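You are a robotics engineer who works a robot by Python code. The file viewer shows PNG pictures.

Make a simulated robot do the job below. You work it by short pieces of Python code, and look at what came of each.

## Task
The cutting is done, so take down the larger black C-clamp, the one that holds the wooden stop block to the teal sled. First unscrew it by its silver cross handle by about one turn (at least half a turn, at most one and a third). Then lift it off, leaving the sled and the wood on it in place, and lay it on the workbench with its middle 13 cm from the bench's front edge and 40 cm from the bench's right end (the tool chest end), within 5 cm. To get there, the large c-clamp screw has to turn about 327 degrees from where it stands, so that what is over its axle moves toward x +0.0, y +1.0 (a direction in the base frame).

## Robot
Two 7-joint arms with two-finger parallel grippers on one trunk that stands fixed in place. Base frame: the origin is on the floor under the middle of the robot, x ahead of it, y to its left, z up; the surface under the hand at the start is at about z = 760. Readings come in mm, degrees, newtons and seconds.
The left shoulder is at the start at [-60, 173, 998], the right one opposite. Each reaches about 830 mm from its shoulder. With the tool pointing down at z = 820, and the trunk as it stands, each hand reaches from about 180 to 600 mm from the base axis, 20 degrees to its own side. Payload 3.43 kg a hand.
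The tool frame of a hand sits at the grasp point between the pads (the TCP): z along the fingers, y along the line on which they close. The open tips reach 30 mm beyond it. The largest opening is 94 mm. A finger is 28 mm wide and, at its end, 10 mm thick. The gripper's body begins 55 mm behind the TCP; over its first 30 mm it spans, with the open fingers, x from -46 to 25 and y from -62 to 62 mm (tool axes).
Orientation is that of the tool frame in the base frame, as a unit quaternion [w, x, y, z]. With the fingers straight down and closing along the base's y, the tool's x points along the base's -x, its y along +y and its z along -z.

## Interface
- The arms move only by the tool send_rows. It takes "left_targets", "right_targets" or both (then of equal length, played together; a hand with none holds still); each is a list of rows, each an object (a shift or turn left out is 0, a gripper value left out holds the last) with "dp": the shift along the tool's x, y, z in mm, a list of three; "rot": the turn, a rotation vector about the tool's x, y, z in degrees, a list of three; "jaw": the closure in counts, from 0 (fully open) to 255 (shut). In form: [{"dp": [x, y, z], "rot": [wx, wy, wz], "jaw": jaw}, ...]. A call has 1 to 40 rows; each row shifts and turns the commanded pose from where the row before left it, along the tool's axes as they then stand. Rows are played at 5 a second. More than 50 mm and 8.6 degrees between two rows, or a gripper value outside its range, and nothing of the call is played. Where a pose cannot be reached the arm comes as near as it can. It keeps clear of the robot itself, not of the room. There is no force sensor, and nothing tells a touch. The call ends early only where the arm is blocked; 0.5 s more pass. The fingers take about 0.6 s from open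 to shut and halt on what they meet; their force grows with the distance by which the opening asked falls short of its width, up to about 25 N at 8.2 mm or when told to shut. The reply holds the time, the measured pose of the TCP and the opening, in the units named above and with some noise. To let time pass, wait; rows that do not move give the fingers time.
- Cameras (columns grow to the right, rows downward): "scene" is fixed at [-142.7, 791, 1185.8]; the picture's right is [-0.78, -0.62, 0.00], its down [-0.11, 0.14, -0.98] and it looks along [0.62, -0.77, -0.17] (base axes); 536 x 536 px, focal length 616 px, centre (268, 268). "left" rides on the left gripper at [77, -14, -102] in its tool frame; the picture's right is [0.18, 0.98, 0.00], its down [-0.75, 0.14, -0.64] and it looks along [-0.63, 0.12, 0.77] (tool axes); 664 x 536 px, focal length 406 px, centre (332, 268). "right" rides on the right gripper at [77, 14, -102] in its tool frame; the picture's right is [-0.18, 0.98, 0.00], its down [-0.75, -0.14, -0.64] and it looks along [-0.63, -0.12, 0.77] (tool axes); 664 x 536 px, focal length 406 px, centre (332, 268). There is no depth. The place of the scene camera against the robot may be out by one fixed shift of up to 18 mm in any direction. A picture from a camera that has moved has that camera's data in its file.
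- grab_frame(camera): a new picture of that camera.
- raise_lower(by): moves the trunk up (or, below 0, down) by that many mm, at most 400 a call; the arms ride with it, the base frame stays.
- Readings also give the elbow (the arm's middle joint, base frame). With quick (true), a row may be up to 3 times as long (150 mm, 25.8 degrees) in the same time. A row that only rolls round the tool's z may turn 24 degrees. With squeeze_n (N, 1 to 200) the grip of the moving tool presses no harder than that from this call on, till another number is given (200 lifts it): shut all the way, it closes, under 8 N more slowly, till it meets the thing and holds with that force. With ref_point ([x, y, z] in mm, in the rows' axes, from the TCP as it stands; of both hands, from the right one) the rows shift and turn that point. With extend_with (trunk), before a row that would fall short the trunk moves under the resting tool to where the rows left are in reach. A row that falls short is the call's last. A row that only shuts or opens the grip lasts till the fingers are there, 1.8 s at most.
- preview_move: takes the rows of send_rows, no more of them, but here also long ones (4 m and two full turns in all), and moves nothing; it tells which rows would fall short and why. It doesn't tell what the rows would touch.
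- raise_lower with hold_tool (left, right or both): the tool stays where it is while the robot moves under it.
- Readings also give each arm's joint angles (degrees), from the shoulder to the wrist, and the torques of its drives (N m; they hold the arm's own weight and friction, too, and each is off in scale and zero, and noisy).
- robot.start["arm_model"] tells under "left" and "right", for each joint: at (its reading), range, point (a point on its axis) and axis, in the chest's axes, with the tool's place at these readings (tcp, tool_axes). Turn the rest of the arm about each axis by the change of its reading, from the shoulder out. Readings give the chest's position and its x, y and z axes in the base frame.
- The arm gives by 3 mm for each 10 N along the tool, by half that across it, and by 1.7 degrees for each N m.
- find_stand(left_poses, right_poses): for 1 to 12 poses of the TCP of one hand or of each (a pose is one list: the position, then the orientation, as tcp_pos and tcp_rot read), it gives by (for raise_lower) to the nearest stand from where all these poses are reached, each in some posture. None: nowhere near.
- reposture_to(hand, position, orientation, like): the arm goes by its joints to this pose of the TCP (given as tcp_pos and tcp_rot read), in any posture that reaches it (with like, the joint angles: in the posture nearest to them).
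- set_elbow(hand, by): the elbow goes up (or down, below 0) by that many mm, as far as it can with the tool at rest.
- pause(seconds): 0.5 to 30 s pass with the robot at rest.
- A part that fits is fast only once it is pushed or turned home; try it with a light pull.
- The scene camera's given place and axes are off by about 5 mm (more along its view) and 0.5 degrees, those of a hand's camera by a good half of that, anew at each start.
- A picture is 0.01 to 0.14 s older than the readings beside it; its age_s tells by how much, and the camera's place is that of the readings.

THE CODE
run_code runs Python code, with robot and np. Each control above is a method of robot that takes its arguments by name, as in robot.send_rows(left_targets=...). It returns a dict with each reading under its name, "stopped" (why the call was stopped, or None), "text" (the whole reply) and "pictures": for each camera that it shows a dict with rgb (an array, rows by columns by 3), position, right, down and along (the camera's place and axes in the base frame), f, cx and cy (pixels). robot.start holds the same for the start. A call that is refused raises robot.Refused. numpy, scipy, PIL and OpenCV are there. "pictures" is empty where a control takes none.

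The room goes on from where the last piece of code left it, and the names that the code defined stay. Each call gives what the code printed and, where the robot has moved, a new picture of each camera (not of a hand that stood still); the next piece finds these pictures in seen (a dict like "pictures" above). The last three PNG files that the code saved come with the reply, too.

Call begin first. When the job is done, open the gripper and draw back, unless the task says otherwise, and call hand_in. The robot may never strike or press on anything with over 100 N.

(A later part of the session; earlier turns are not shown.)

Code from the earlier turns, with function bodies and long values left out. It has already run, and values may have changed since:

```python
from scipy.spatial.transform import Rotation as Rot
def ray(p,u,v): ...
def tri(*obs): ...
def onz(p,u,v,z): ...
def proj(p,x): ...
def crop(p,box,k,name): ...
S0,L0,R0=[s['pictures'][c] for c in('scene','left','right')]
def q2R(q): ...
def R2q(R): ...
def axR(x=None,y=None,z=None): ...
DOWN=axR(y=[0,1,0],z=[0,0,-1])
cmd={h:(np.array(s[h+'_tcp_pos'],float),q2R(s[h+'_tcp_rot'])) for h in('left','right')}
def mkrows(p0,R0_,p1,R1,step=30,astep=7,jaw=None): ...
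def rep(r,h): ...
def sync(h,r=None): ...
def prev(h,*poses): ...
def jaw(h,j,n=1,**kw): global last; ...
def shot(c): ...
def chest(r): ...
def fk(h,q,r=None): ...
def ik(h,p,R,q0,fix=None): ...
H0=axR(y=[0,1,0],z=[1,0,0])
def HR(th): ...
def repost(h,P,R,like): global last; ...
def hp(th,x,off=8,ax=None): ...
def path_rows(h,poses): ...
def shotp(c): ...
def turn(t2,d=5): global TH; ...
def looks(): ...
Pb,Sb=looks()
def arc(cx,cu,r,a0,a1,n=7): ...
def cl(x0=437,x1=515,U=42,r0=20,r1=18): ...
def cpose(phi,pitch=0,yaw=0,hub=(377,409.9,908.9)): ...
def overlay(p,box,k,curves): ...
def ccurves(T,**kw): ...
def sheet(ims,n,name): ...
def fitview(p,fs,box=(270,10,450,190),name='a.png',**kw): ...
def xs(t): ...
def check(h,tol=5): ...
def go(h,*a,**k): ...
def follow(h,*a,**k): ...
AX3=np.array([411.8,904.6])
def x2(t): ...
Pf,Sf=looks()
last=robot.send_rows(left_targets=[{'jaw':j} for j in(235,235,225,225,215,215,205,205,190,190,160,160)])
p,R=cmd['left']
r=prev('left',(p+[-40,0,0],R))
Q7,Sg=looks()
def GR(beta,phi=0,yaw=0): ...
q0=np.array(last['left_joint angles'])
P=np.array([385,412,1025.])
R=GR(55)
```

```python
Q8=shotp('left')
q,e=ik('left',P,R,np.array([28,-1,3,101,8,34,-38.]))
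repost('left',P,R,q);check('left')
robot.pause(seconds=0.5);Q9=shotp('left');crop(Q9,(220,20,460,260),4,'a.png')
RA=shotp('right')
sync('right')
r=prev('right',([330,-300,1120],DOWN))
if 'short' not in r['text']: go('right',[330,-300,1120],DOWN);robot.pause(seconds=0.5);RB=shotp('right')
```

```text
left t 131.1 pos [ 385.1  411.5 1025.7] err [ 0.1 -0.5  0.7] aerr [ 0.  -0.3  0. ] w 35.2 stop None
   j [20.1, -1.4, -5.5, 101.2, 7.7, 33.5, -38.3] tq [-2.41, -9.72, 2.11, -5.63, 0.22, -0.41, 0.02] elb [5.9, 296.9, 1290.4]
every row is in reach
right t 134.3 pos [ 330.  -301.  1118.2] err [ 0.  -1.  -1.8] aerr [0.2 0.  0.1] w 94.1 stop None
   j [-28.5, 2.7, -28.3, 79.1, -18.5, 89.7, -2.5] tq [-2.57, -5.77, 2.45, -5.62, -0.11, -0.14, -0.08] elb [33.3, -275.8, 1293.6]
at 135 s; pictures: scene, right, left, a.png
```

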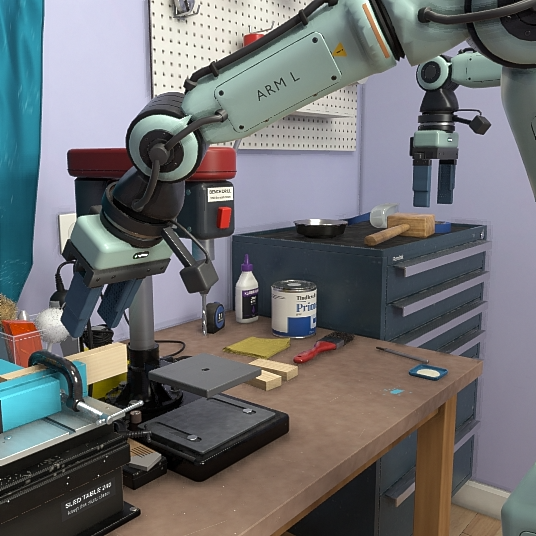

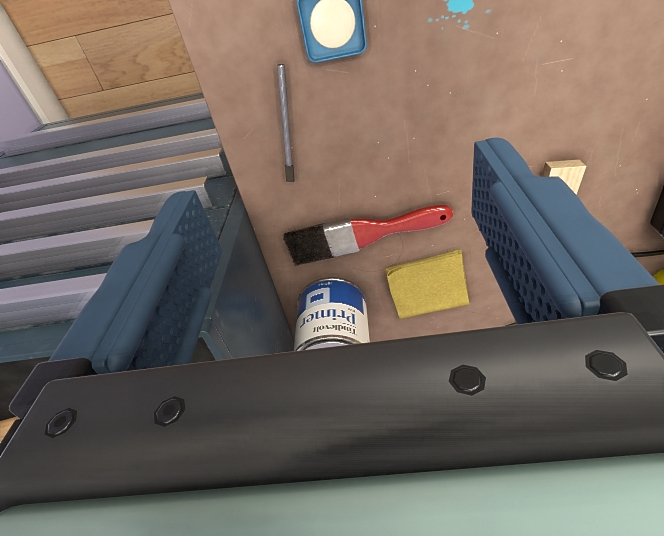

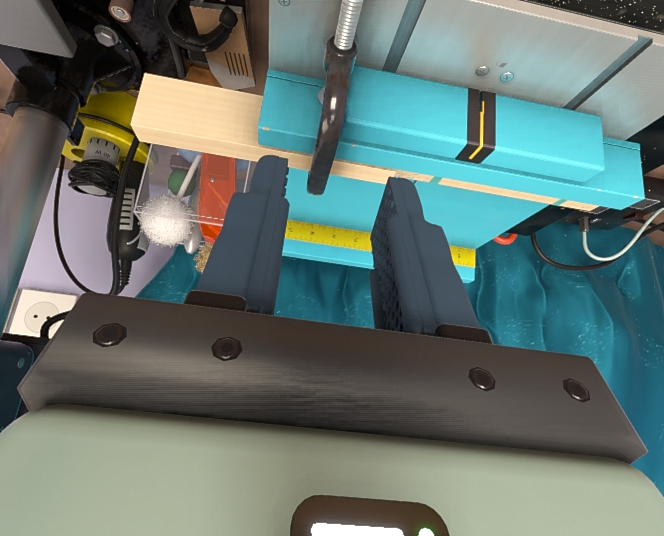

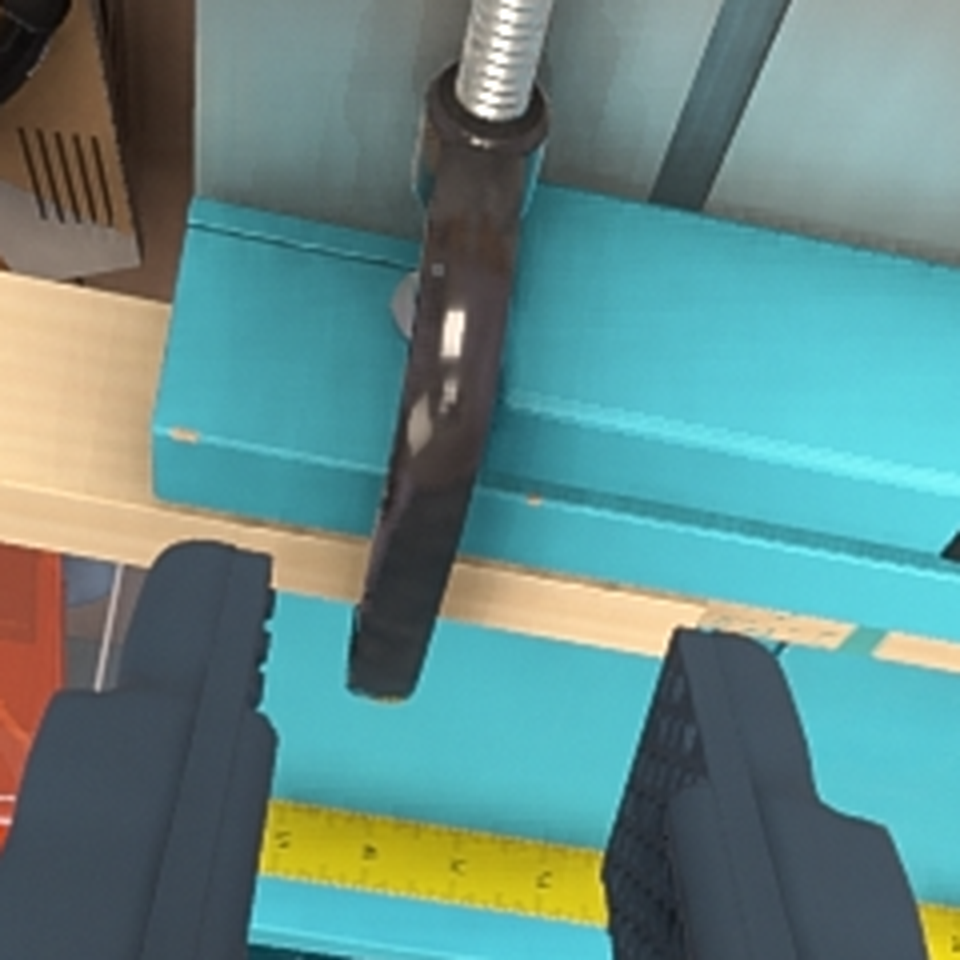

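```python
hub,e=tri((Q7,339,184.25),(Q8,501,198));print('hub',hub,e)
lg,e=tri((Q7,361,72.5),(Q8,542,103));print('long',lg,e)
sh,e=tri((Q7,333.75,198),(Q8,490,205));print('short',sh,e)
nut,e=tri((Q7,333.75,133.75),(Q8,468,149),(Q9,343,43.75));print('nut',nut,e)
d=lg-sh;print('angle',np.degrees(np.arctan2(d[1],d[2]))%360)
ax=nut-hub;pit=np.degrees(np.arctan2(ax[2],ax[0]));yw=np.degrees(np.arctan2(ax[1],ax[0]));print('pitch',pit,'yaw',yw)
T=cpose(1,-pit,yw,hub)
sheet([overlay(Q7,(230,20,410,200),3,ccurves(T,U=43)),overlay(Q8,(350,50,530,230),3,ccurves(T,U=43)),overlay(Q9,(240,20,420,200),3,ccurves(T,U=43))],3,'a.png')
print('splat',tri((R0,193.5,78),(RB,460,4)))
print('brush hole',tri((R0,237,235.5),(RB,443,217)))
print('rod end',tri((R0,71,122),(RB,281,66)),tri((R0,106,206),(RB,290,180)))
print('cloth',tri((R0,289,305),(RB,469,303)),tri((R0,235,318),(RB,400,319)))
for uv in[(170,0),(200,85),(240,195),(285,315)]: print('end',onz(RB,*uv,760))
print('blocks',[onz(R0,*uv,778) for uv in[(267,209),(293,203),(307,196),(335,194),(338,245),(286,254)]])
print('drill base',[onz(R0,*uv,775) for uv in[(402,85),(414,250),(575,52)]])
```

```text
hub [382.3 414.4 897.4] [0.5, 0.5]
long [387.9 367.8 900.9] [0.4, 0.4]
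short [387.  423.2 897.5] [0.8, 0.8]
nut [430.  410.6 902.3] [1.3, 2.2, 1.0]
angle 273.5110993208357
pitch 5.879572623367214 yaw -4.472298324563411
splat (array([ 329.2, -177.4,  768.6]), [0.5, 0.5])
brush hole (array([ 558. , -198.2,  781.7]), [0.2, 0.2])
rod end (array([ 349.6, -356.3,  772.5]), [0.3, 0.3]) (array([ 475. , -378.9,  773.4]), [0.3, 0.3])
cloth (array([ 730.3, -158.8,  774.3]), [0.3, 0.3]) (array([ 742. , -266.8,  778.1]), [0.1, 0.1])
end [ 277.1 -447.   760. ]
end [ 354.8 -448.7  760. ]
end [ 490.8 -450.3  760. ]
end [ 717.7 -450.6  760. ]
blocks [array([ 522.2, -138.9,  778. ]), array([519.3, -97.7, 778. ]), array([511.6, -74.4, 778. ]), array([515.9, -33.2, 778. ]), array([608.7, -45.2, 778. ]), array([ 611.1, -132.7,  778. ])]
drill base [array([382.7,  75.5, 775. ]), array([644. ,  75.5, 775. ]), array([383.3, 279. , 775. ])]
at 135 s; pictures: a.png
```

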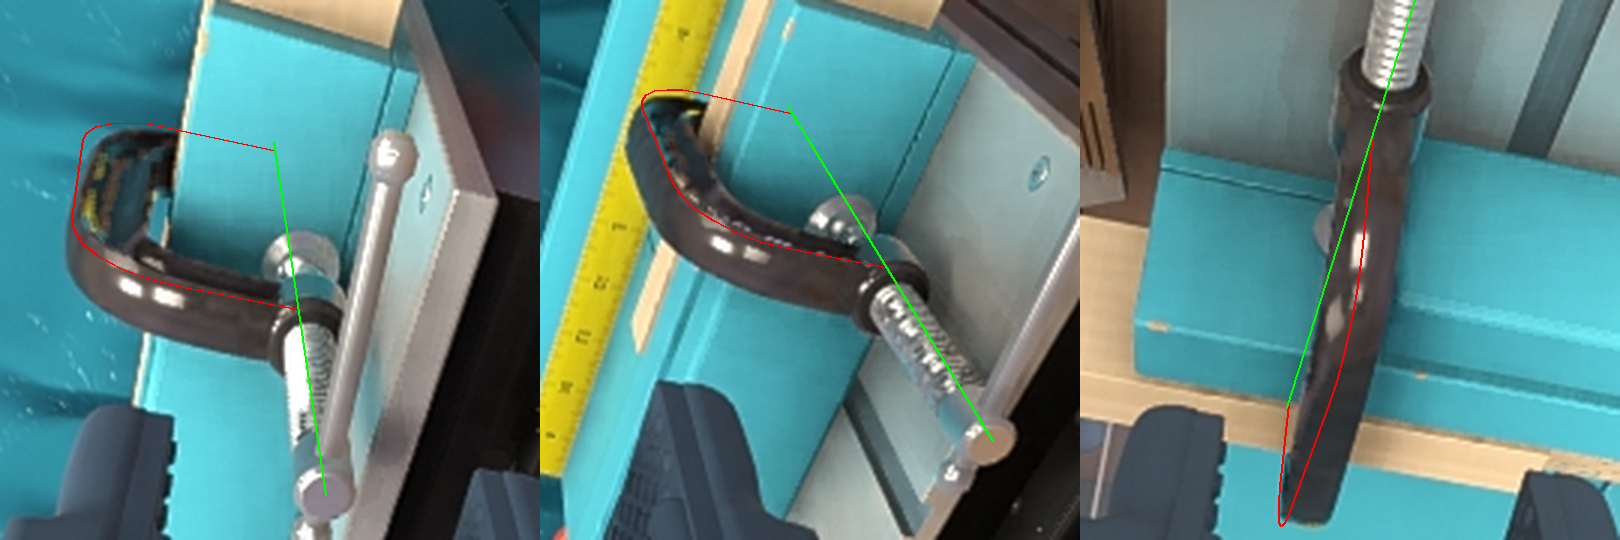

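```python
def onx(p,u,v,x):
    o,d=ray(p,u,v);return o+d*(x-o[0])/d[0]
print(onx(Q7,339,184.25,376.5),onx(Q8,501,198,376.5))
print(onx(Q7,333.75,133.75,430.5),onx(Q8,468,149,430.5),onx(Q9,343,43.75,430.5))
print(onx(Q7,330.5,108,468),onx(Q8,452,124,468))
T=cpose(1,-3,-1,(376.5,411.5,899.3))
G=T(448.5,0,34.5);print('tip centre',G)
R=GR(55)
go('left',G-R.apply([0,0,30+35]),R,step=15)
robot.pause(seconds=0.5);Q10=shotp('left')
sheet([overlay(Q7,(230,20,410,200),3,ccurves(T,U=43)),overlay(Q8,(350,50,530,230),3,ccurves(T,U=43)),overlay(Q9,(240,20,420,200),3,ccurves(T,U=43))],3,'a.png')
overlay(Q10,(220,0,460,280),4,ccurves(T,U=43)).save('b.png')
```

```text
[376.5 410.8 898.3] [376.5 412.3 900.7]
[430.5 410.5 901. ] [430.5 411.3 904.4] [430.5 410.3 900.5]
[468.  410.1 903.2] [468.  410.7 906. ]
tip centre [446.1 410.9 937.5]
left t 135.9 pos [410.3 410.2 990.4] err [ 1.5 -0.7 -0.3] aerr [-0.  -0.3  0.1] w 35.2 stop None
   j [19.9, 4.4, -5.4, 100.1, 9.1, 28.8, -39.2] tq [-2.28, -10.87, 2.47, -5.05, 0.2, -0.56, 0.01] elb [35.0, 306.7, 1277.4]
at 136 s; pictures: scene, left, a.png, b.png
```

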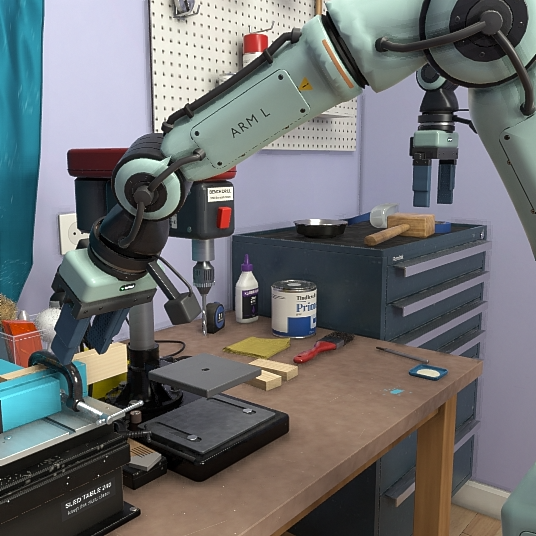

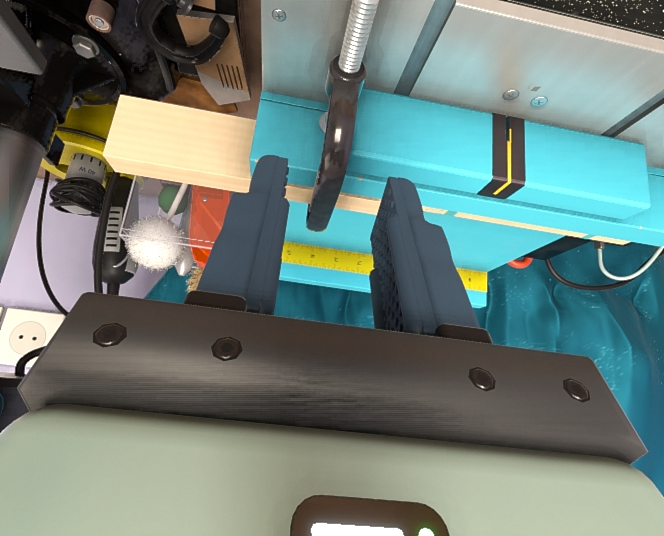

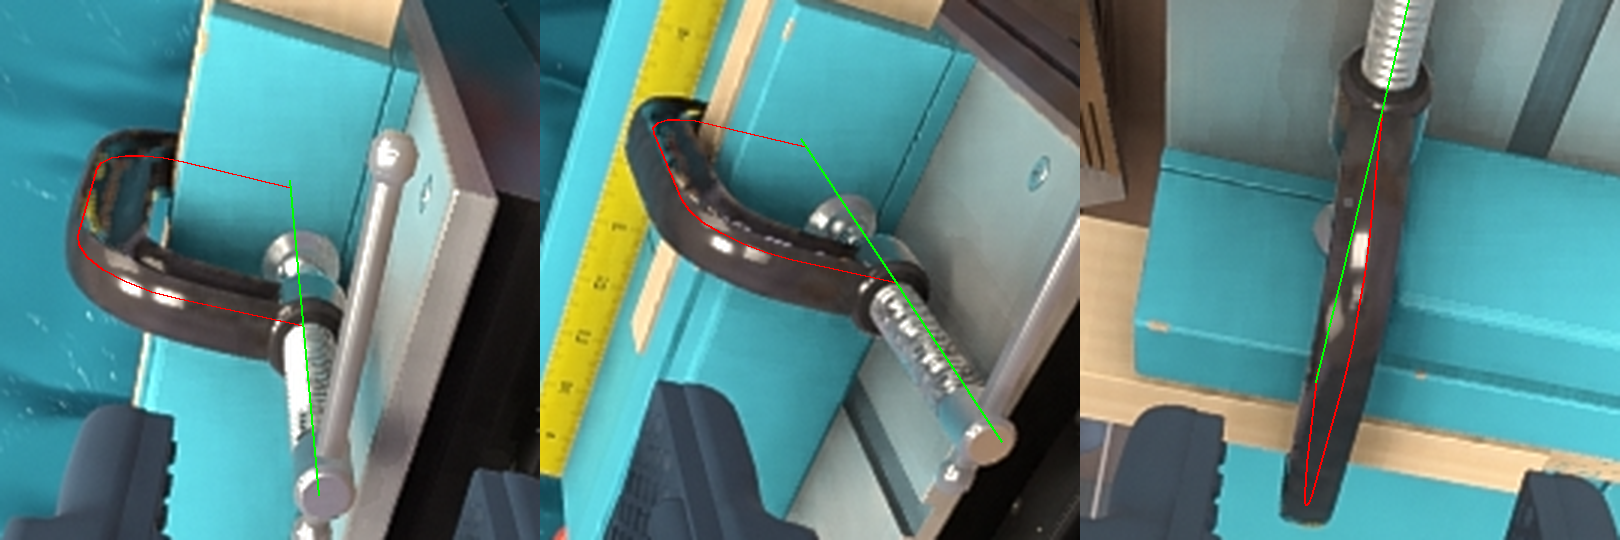

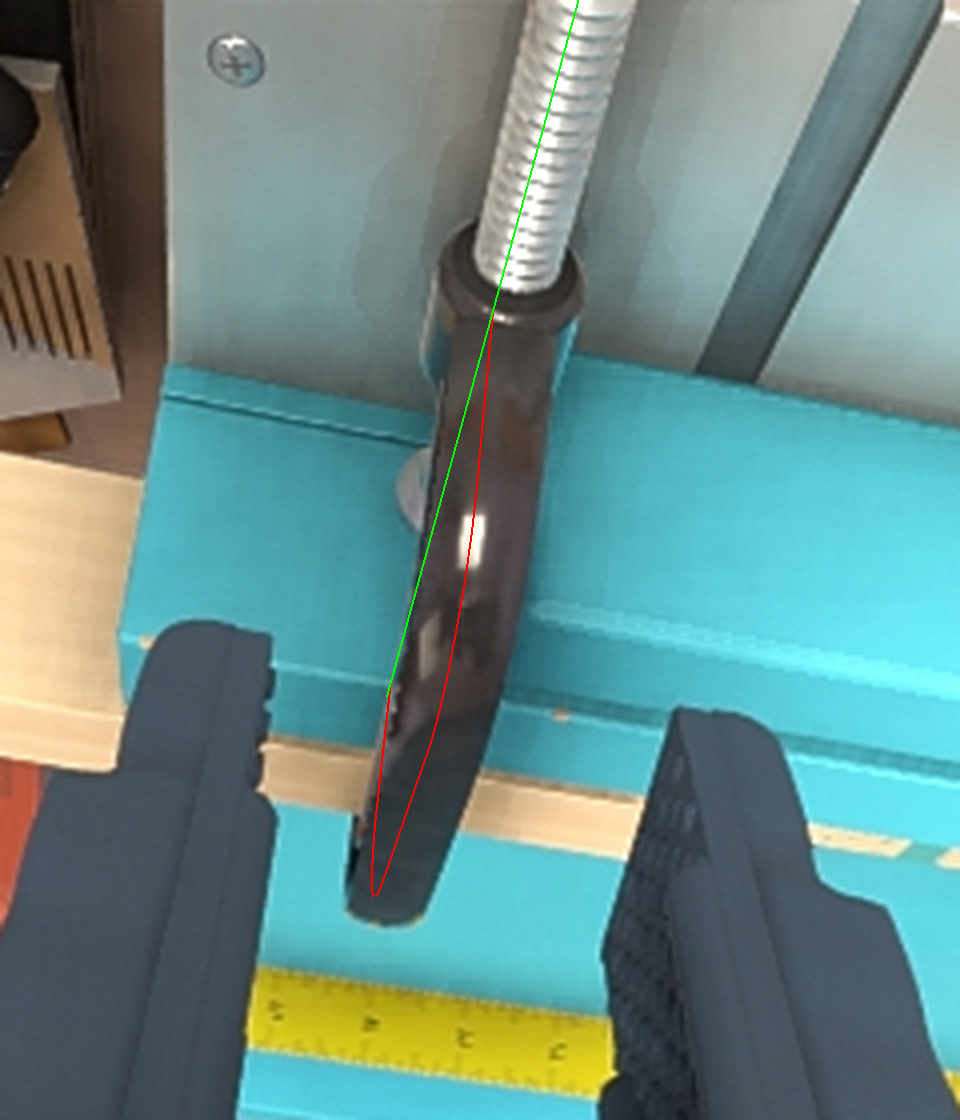

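```python
RG=GR(55,1,-0.6)
Cc=T(445.5,0,39.4)+[0,0.3,0]
G=Cc+RG.apply([0,0,12.5]);print(G)
PG=G-RG.apply([0,0,30])
jaw('left',180,2)
go('left',PG-RG.apply([0,0,15]),RG,step=8)
go('left',PG,RG,step=5)
Pg,Sg=looks()
```

```text
[450.  411.1 932. ]
left t 137.2 pos [409.3 410.8 990. ] err [ 0.5 -0.1 -0.7] aerr [-0.  -0.3  0.1] w 27.2 stop None
   j [19.9, 4.4, -5.4, 100.2, 9.2, 28.7, -39.3] tq [-2.49, -11.15, 2.26, -5.11, 0.12, -0.47, 0.06] elb [35.0, 306.7, 1277.4]
left t 138.6 pos [424.8 410.4 968.5] err [ 0.6 -1.6 -0.3] aerr [ 0.  -0.  -0.1] w 27.2 stop None
   j [21.1, 8.5, -4.8, 98.1, 12.5, 27.6, -42.7] tq [-2.34, -11.57, 2.47, -5.32, 0.22, -0.53, 0.01] elb [56.3, 313.2, 1266.2]
left t 139.6 pos [432.2 410.6 955.9] err [-0.6 -1.1 -0.7] aerr [ 0.  -0.  -0.1] w 27.2 stop None
   j [21.2, 10.9, -4.5, 97.2, 13.0, 26.3, -43.0] tq [-2.7, -12.0, 2.44, -5.21, 0.2, -0.52, 0.0] elb [66.9, 313.1, 1261.1]
at 140 s; pictures: scene, left, a.png, b.png
```

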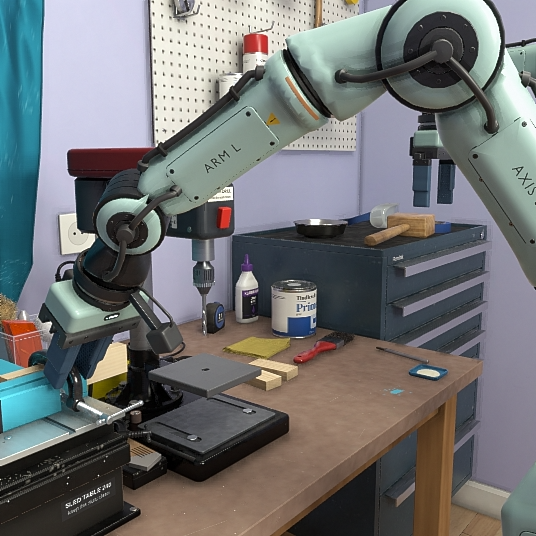

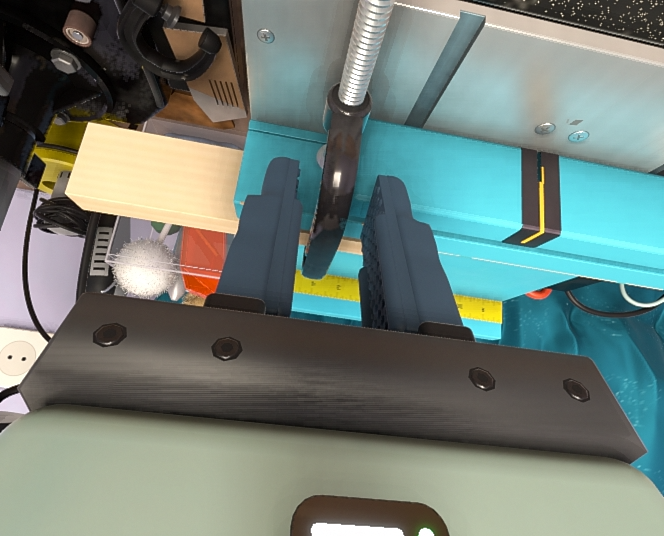

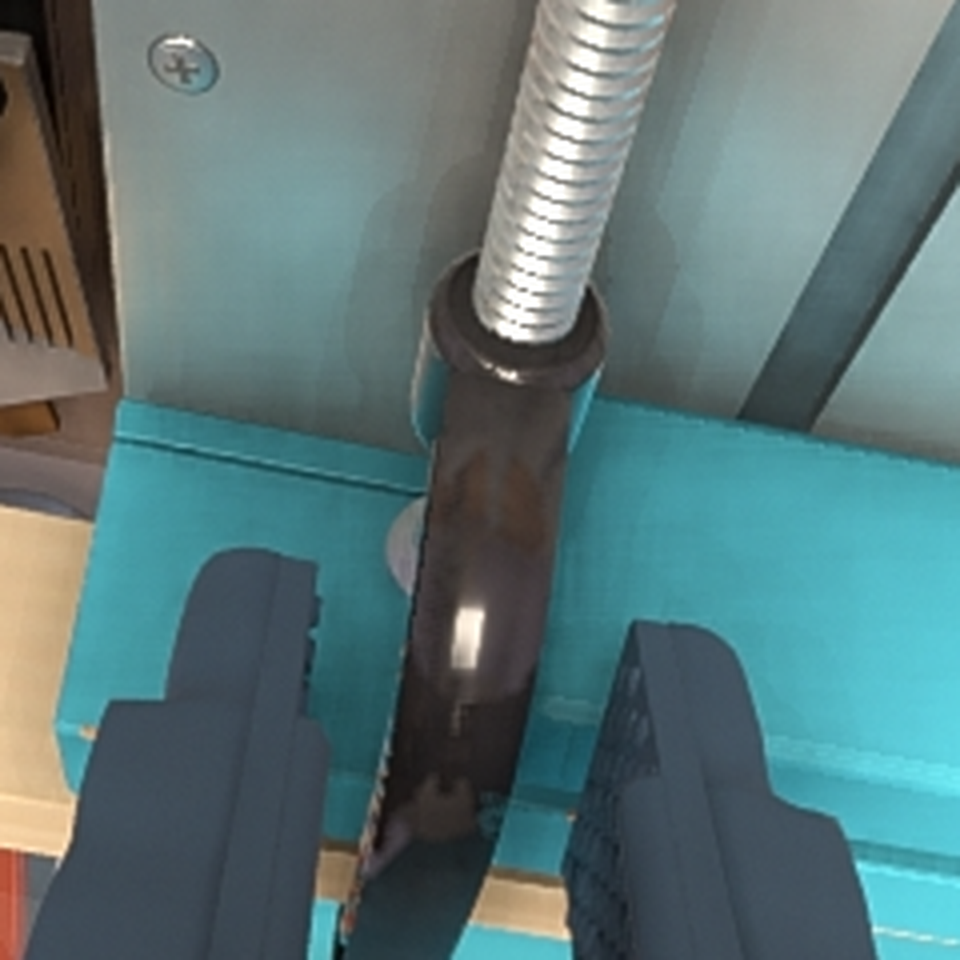

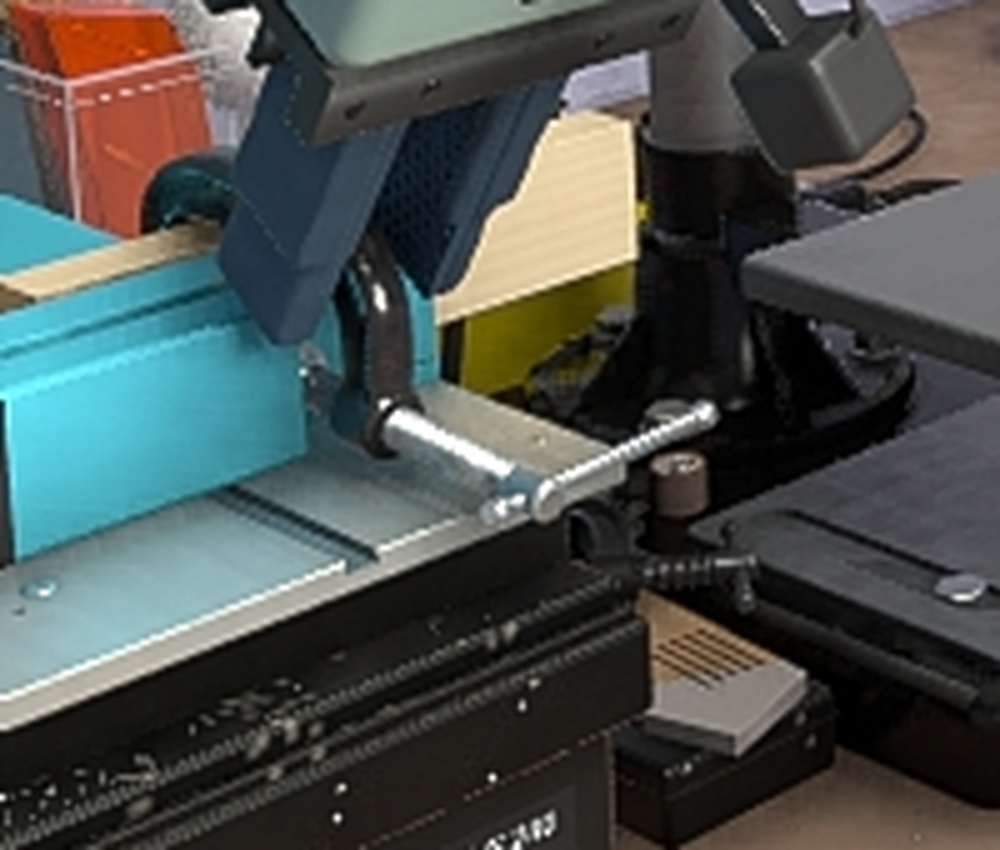

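```python
last=robot.send_rows(left_targets=[{'jaw':j} for j in(200,200,212,212,224,224,236,236,255,255,255)]);rep(last,'left')
Ph=shotp('left')
piv=np.array([487,410,904.])
def lev(a,dz,dx=0):
    Rr=Rot.from_rotvec([0,a,0],degrees=True);return piv+Rr.apply(PG-piv)+[dx,0,dz],Rr*RG
follow('left',[lev(a,dz) for a,dz in[(0.5,0.7),(1,1.4),(1.5,2.1),(2,2.8),(2.5,3.5),(2.5,5),(2.5,6.5),(2.5,8),(2.5,10)]])
Pg,Sg=looks()
```

```text
left t 141.9 pos [432.9 410.5 957.5] err [ 0.1 -1.2  0.9] aerr [0.2 0.1 0.1] w 11.1 stop None
   j [21.0, 10.8, -4.7, 97.1, 12.7, 26.3, -42.7] tq [-2.9, -12.41, 2.37, -5.0, 0.12, -0.46, 0.06] elb [68.0, 312.8, 1262.9]
left t 144.1 pos [434.8 412.7 967.3] err [-0.4  1.  -1.6] aerr [-0.   0.2  0.1] w 11.1 stop None
   j [18.5, 11.1, -6.5, 93.6, 8.0, 31.4, -37.3] tq [-3.27, -13.75, 2.34, -6.07, 0.23, -0.53, 0.02] elb [69.0, 313.5, 1261.1]
at 144 s; pictures: scene, left, a.png, b.png
```

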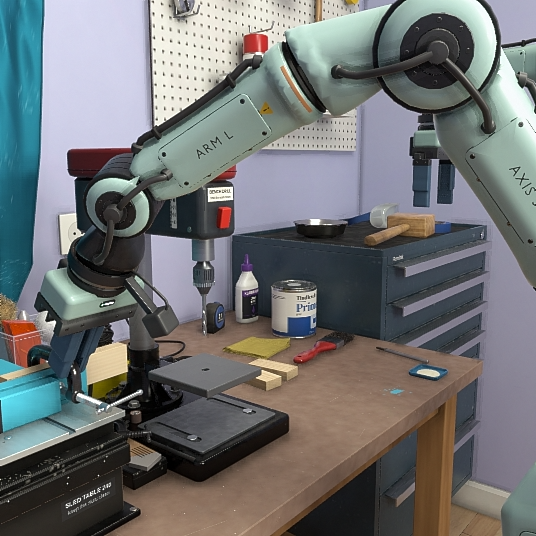

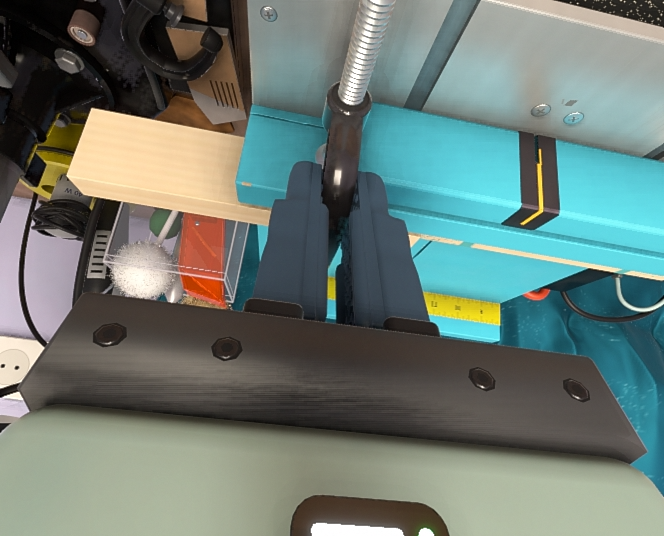

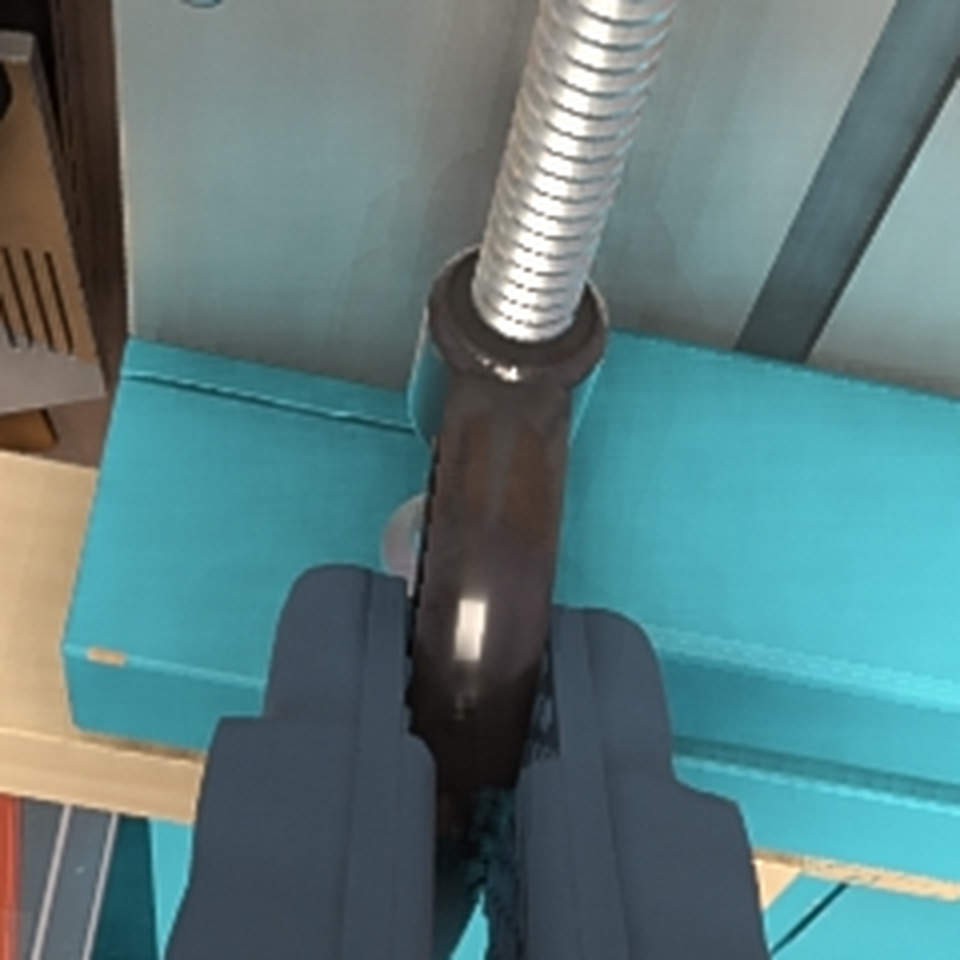

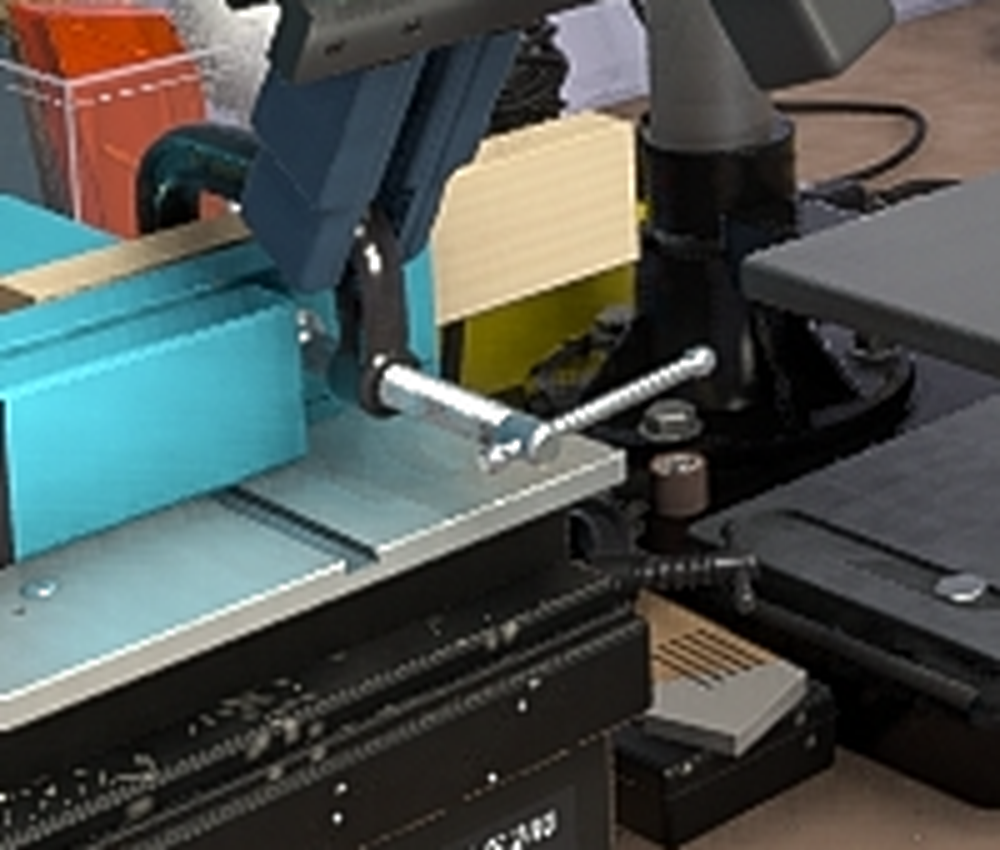

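```python
follow('left',[lev(2.5,dz,0.5) for dz in np.linspace(10,28,13)[1:]])
Pg,Sg=looks()
```

```text
left t 146.7 pos [436.5 410.3 986.4] err [ 0.8 -1.4 -0.5] aerr [0.1 0.1 0.2] w 11.1 stop None
   j [17.4, 10.0, -6.8, 91.8, 6.4, 34.3, -35.2] tq [-3.41, -13.55, 2.61, -6.18, 0.19, -0.62, 0.07] elb [65.9, 307.9, 1263.5]
at 147 s; pictures: scene, left, a.png, b.png
```

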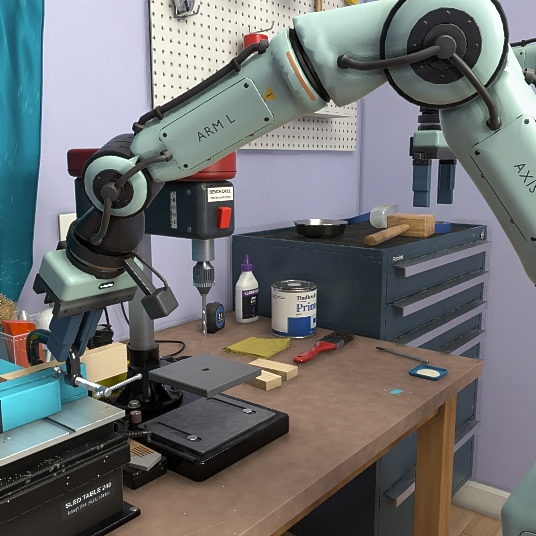

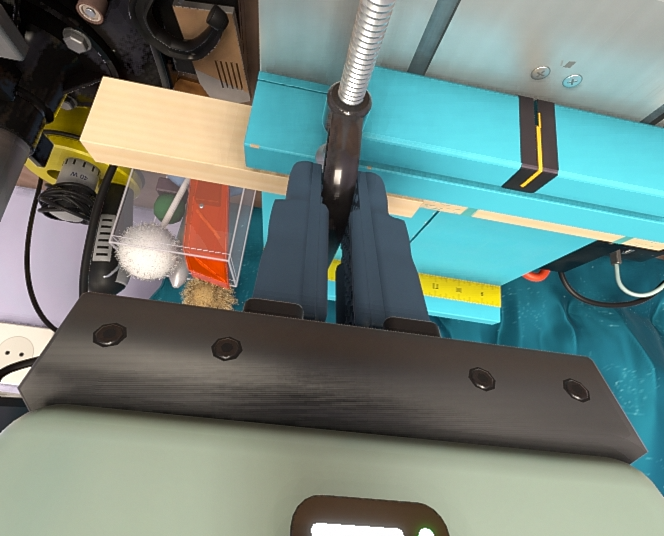

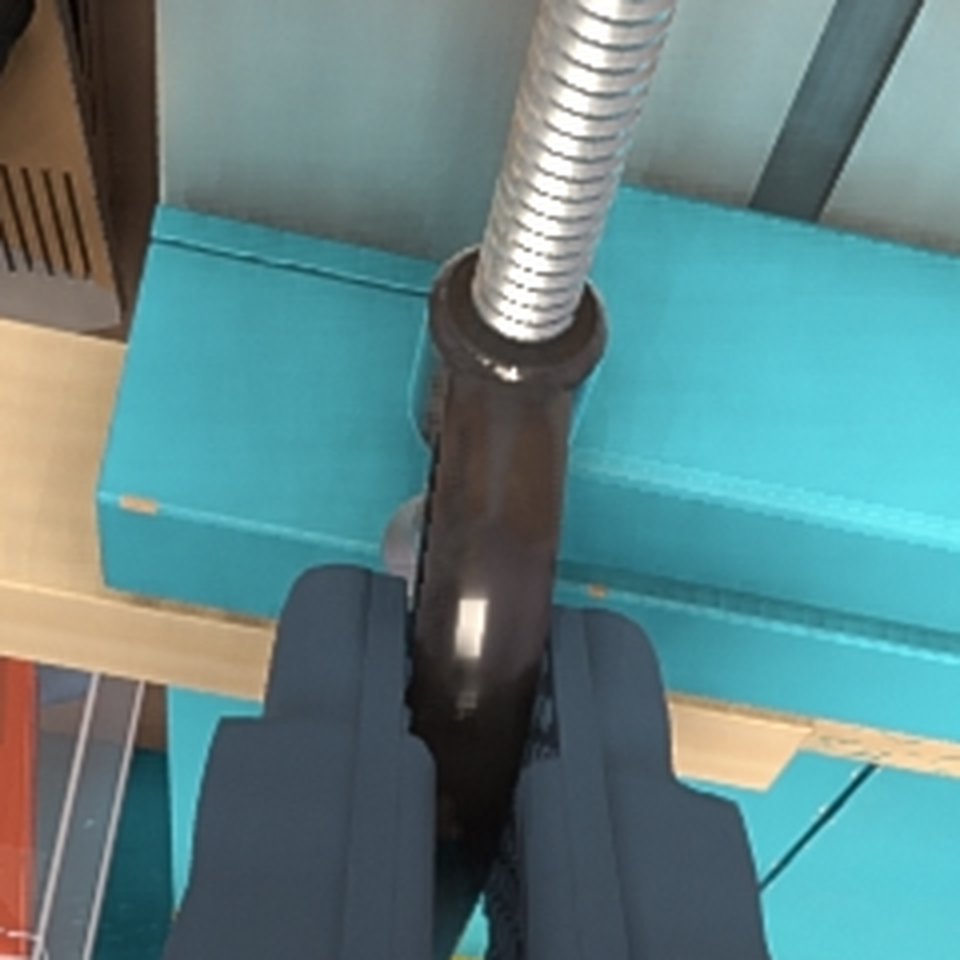

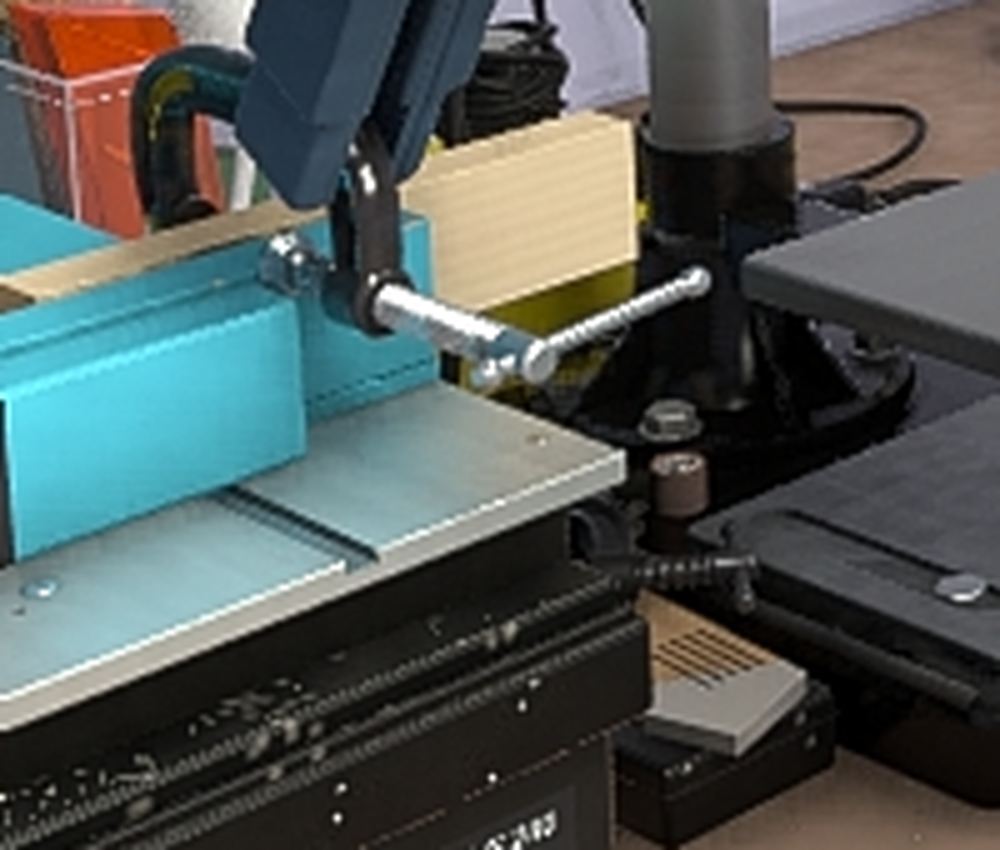

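```python
follow('left',[lev(2.5,dz,0.5) for dz in list(np.linspace(28,46,11)[1:])+[52,60,70,80]])
Pg,Sg=looks()
# clamp points in the tool frame
Tt=lambda x,n,u: RG.inv().apply(T(x,n,u)-PG)
for nm,a in dict(hub=(377,0,0),short=(381.5,14.5,0),long=(381.5,-48,3),nut=(437,0,-8.5),anvil=(515,0,-8),back=(522,0,40),mid=(450,0,20)).items(): print(nm,Tt(*a))
```

```text
left t 150.1 pos [ 435.1  413.1 1040.2] err [-0.6  1.4  1.3] aerr [ 0.1 -0.   0.2] w 11.1 stop None
   j [15.2, 7.2, -6.9, 85.6, 2.8, 43.0, -30.8] tq [-3.16, -12.65, 2.6, -6.33, 0.21, -0.58, 0.07] elb [53.0, 304.0, 1272.8]
hub [79.   0.2 14.6]
short [75.1 14.7 17.1]
long [ 73.9 -47.8  14.2]
nut [32.6 -0.3 53.6]
anvil [-33.8  -0.9  94.5]
back [-65.2  -0.9  57.5]
mid [ 6.5 -0.3 36.3]
at 150 s; pictures: scene, left, a.png, b.png
```

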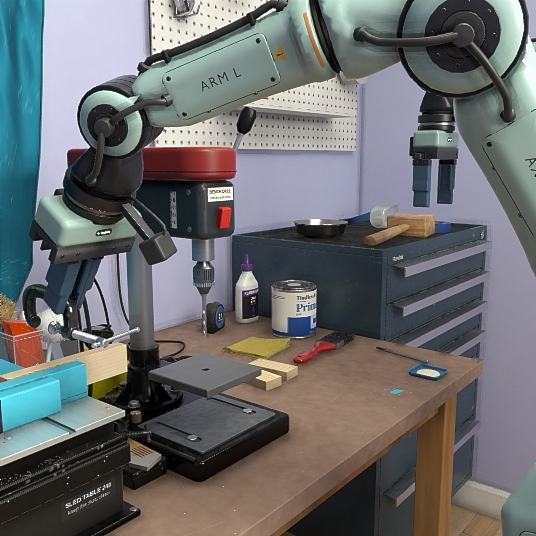

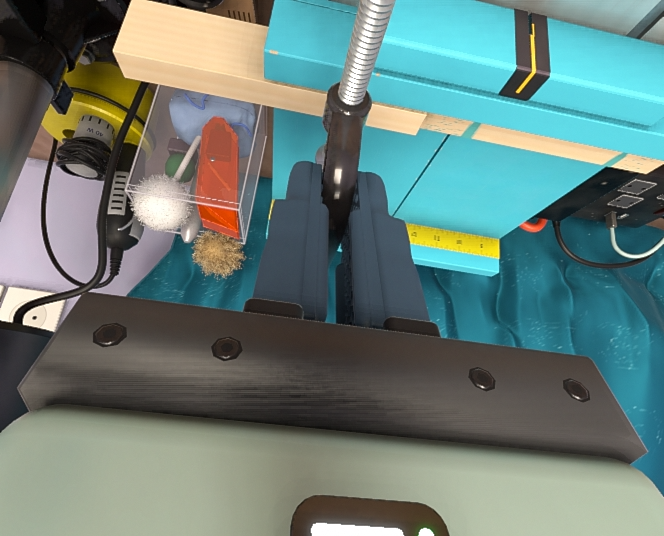

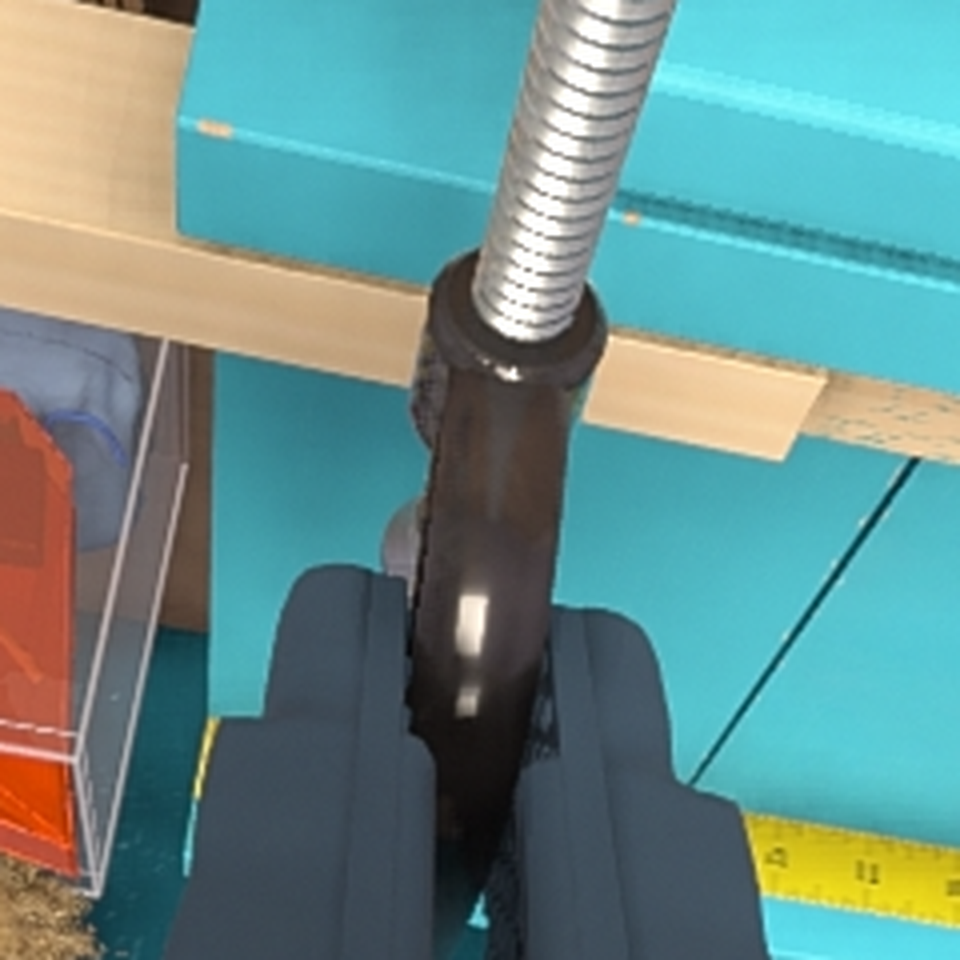

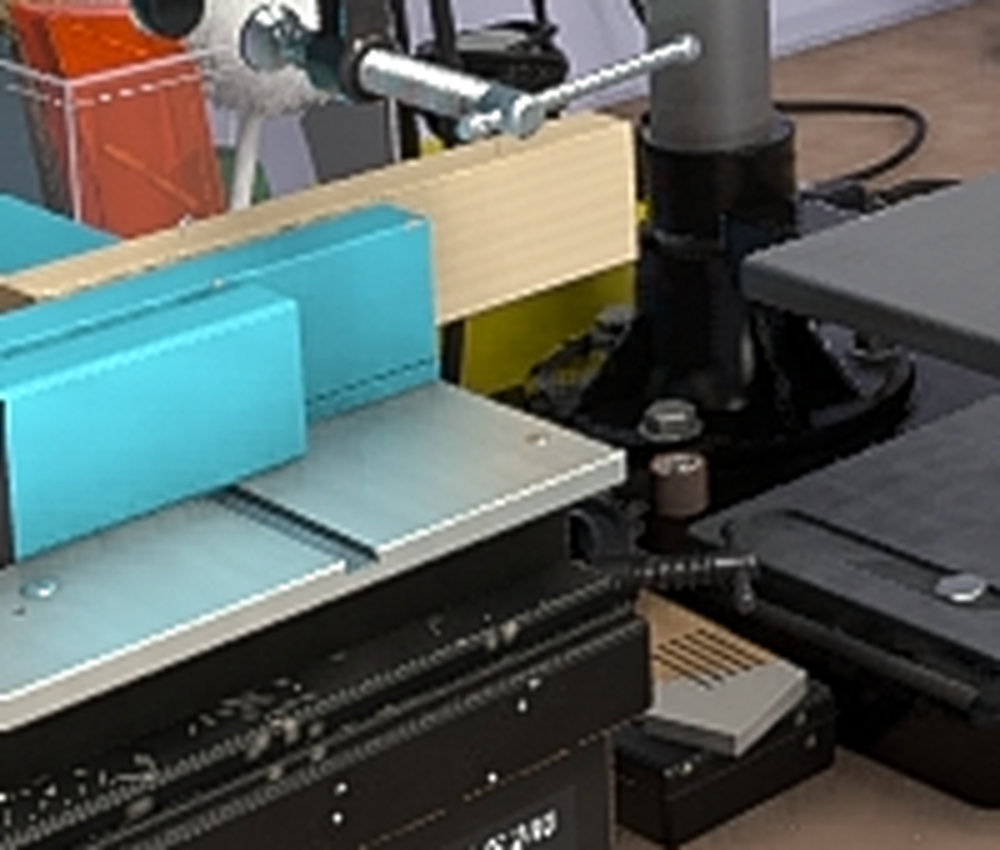

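```python
ZB=768.
print([onz(R0,*uv,ZB) for uv in[(0,57),(100,35),(260,0)]],[onz(L0,*uv,ZB) for uv in[(130,5),(410,66)]])
print([onz(RB,*uv,ZB) for uv in[(170,0),(200,85),(240,195)]])
TGT=np.array([396,-46.])
def LR(al,psi=-25): return Rot.from_rotvec([0,0,psi],degrees=True)*Rot.from_rotvec([0,al,0],degrees=True)*HR(90)
def LP(al,h,psi=-25,back=0):
    # TCP such that the anvil's lowest point is h above the bench and the middle is over the target
    R=LR(al,psi);m=R.apply([6.5,0,36.3]);a=R.apply([-29,8,92])
    hd=np.array([np.cos(np.radians(psi)),np.sin(np.radians(psi)),0])
    return np.array([TGT[0]-m[0],TGT[1]-m[1],ZB+h-a[2]])-hd*back,R
p,R=cmd['left']
W1=(np.array([275,380,1040.]),R)
W2=(np.array([275,120,1030.]),Rot.from_rotvec([0,0,-20],degrees=True)*R)
W3=(np.array([300,10,980.]),Rot.from_rotvec([0,0,-25],degrees=True)*R)
W4=LP(25,90)
print(W4[0],LP(24,0)[0])
prev('left',W1,W2,W3,W4,LP(24,0))
RO=axR(z=[0.15,0.70,-0.70],x=[-0.15,-0.7,-0.7]);PO=np.array([335,-225,860.])
prev('right',([335,-260,960],RO),(PO,RO))
```

```text
[array([ 263.5, -397.2,  768. ]), array([ 264.4, -266.1,  768. ]), array([265.8, -72.3, 768. ])] [array([265.2, 149.2, 768. ]), array([267.9, 440.1, 768. ])]
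[array([ 276.7, -444.2,  768. ]), array([ 353. , -445.9,  768. ]), array([ 486.7, -447.4,  768. ])]
[368.9 -26.2 904.1] [368.7 -26.1 812.7]
every row is in reach
every row is in reach
at 150 s; pictures: scene
```

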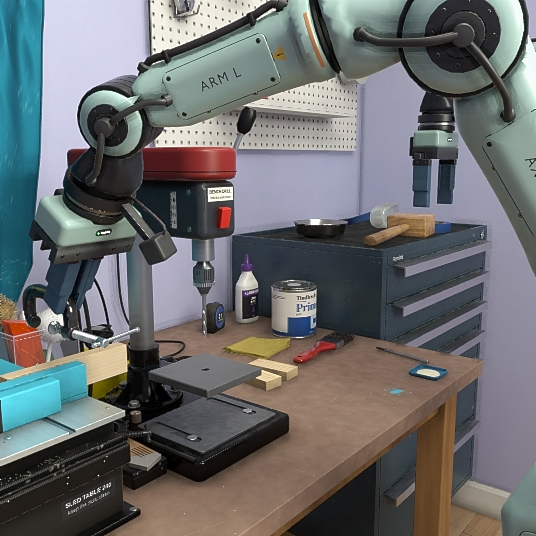

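```python
print('switch',tri((S0,224,217),(Pb,628,405)))
go('left',*W1,step=20)
go('left',*W2,step=25)
go('left',*W3,step=20)
```

```text
switch (array([ 427.1,  172.2, 1107.6]), [1.8, 1.8])
left t 152.5 pos [ 276.7  379.9 1040.2] err [ 1.7 -0.1  0.2] aerr [ 0.1 -0.   0.2] w 11.1 stop None
   j [16.7, -20.4, -9.9, 119.0, 2.7, 37.2, -36.7] tq [-0.94, -6.3, 2.5, -5.66, 0.23, -0.53, 0.0] elb [-92.8, 264.0, 1309.9]
left t 155.2 pos [ 273.8  120.8 1029.5] err [-1.2  0.8 -0.5] aerr [0.  0.1 0.2] w 11.1 stop None
   j [17.4, -21.8, 32.5, 133.7, -6.2, 29.3, -6.6] tq [-1.92, -3.7, 1.76, -6.36, 0.0, -0.87, 0.09] elb [-95.3, 238.2, 1312.8]
left t 157.2 pos [299.4  11.1 981.7] err [-0.6  1.1  1.7] aerr [-0.2 -0.3  0.2] w 11.1 stop None
   j [68.0, -13.3, 97.4, 130.7, -25.1, 18.4, 22.2] tq [-2.71, 0.36, 1.6, -5.6, -0.09, -0.85, 0.02] elb [-9.1, 200.3, 1316.2]
at 157 s; pictures: scene, left
```

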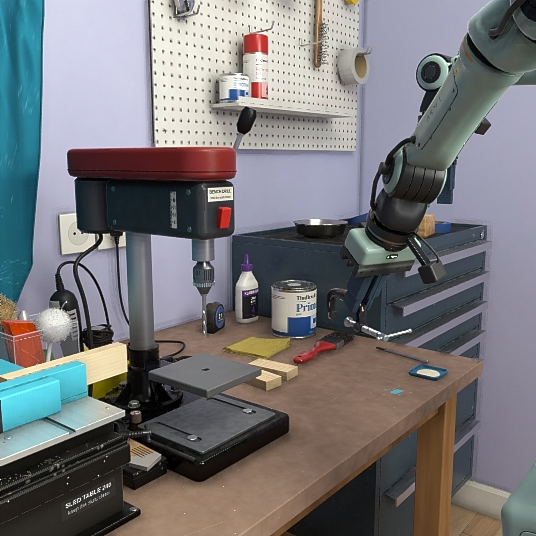

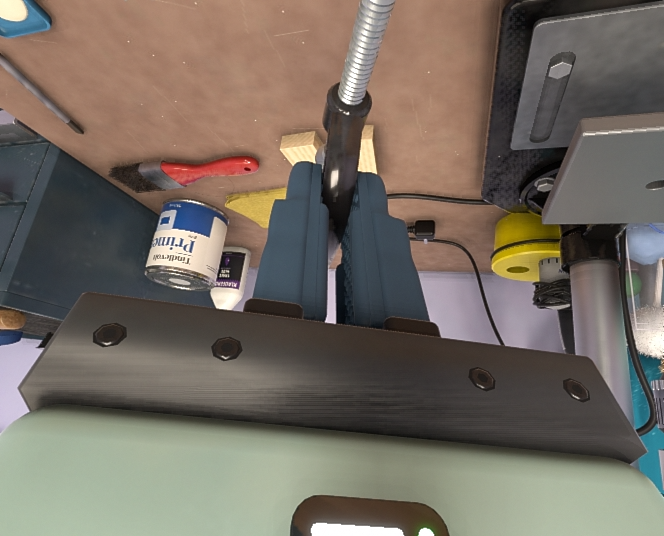

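```python
LW=shotp('left')
go('left',*W4,step=15,astep=5)
go('right',[335,-260,960],RO);go('right',PO,RO,step=20)
robot.pause(seconds=0.5);RC=shotp('right');LX=shotp('left')
```

```text
left t 161.4 pos [369.6 -25.8 902.9] err [ 0.7  0.4 -1.2] aerr [ 0.2 -0.1 -0.2] w 11.1 stop None
   j [107.5, -42.2, 126.1, 138.6, -6.1, -51.0, 103.7] tq [-4.1, 8.75, -1.01, -3.37, 0.25, -1.47, 0.12] elb [78.1, 52.3, 1264.0]
right t 164.6 pos [ 334.3 -261.   958.5] err [-0.7 -1.  -1.5] aerr [-0.  -0.2 -0.2] w 94.1 stop None
   j [-14.1, 13.8, -46.2, 103.2, 42.0, 72.8, -130.5] tq [-2.84, -8.54, 1.64, -4.39, 0.69, 0.48, -0.06] elb [85.6, -281.7, 1270.0]
right t 166.2 pos [ 333.9 -225.8  859.3] err [-1.1 -0.8 -0.7] aerr [ 0.   0.  -0.1] w 94.1 stop None
   j [-7.6, 24.9, -39.9, 110.9, 53.6, 62.4, -145.4] tq [-3.2, -11.15, 0.76, -3.42, 0.47, 0.55, -0.05] elb [141.2, -270.8, 1237.7]
at 167 s; pictures: scene, right, left
```

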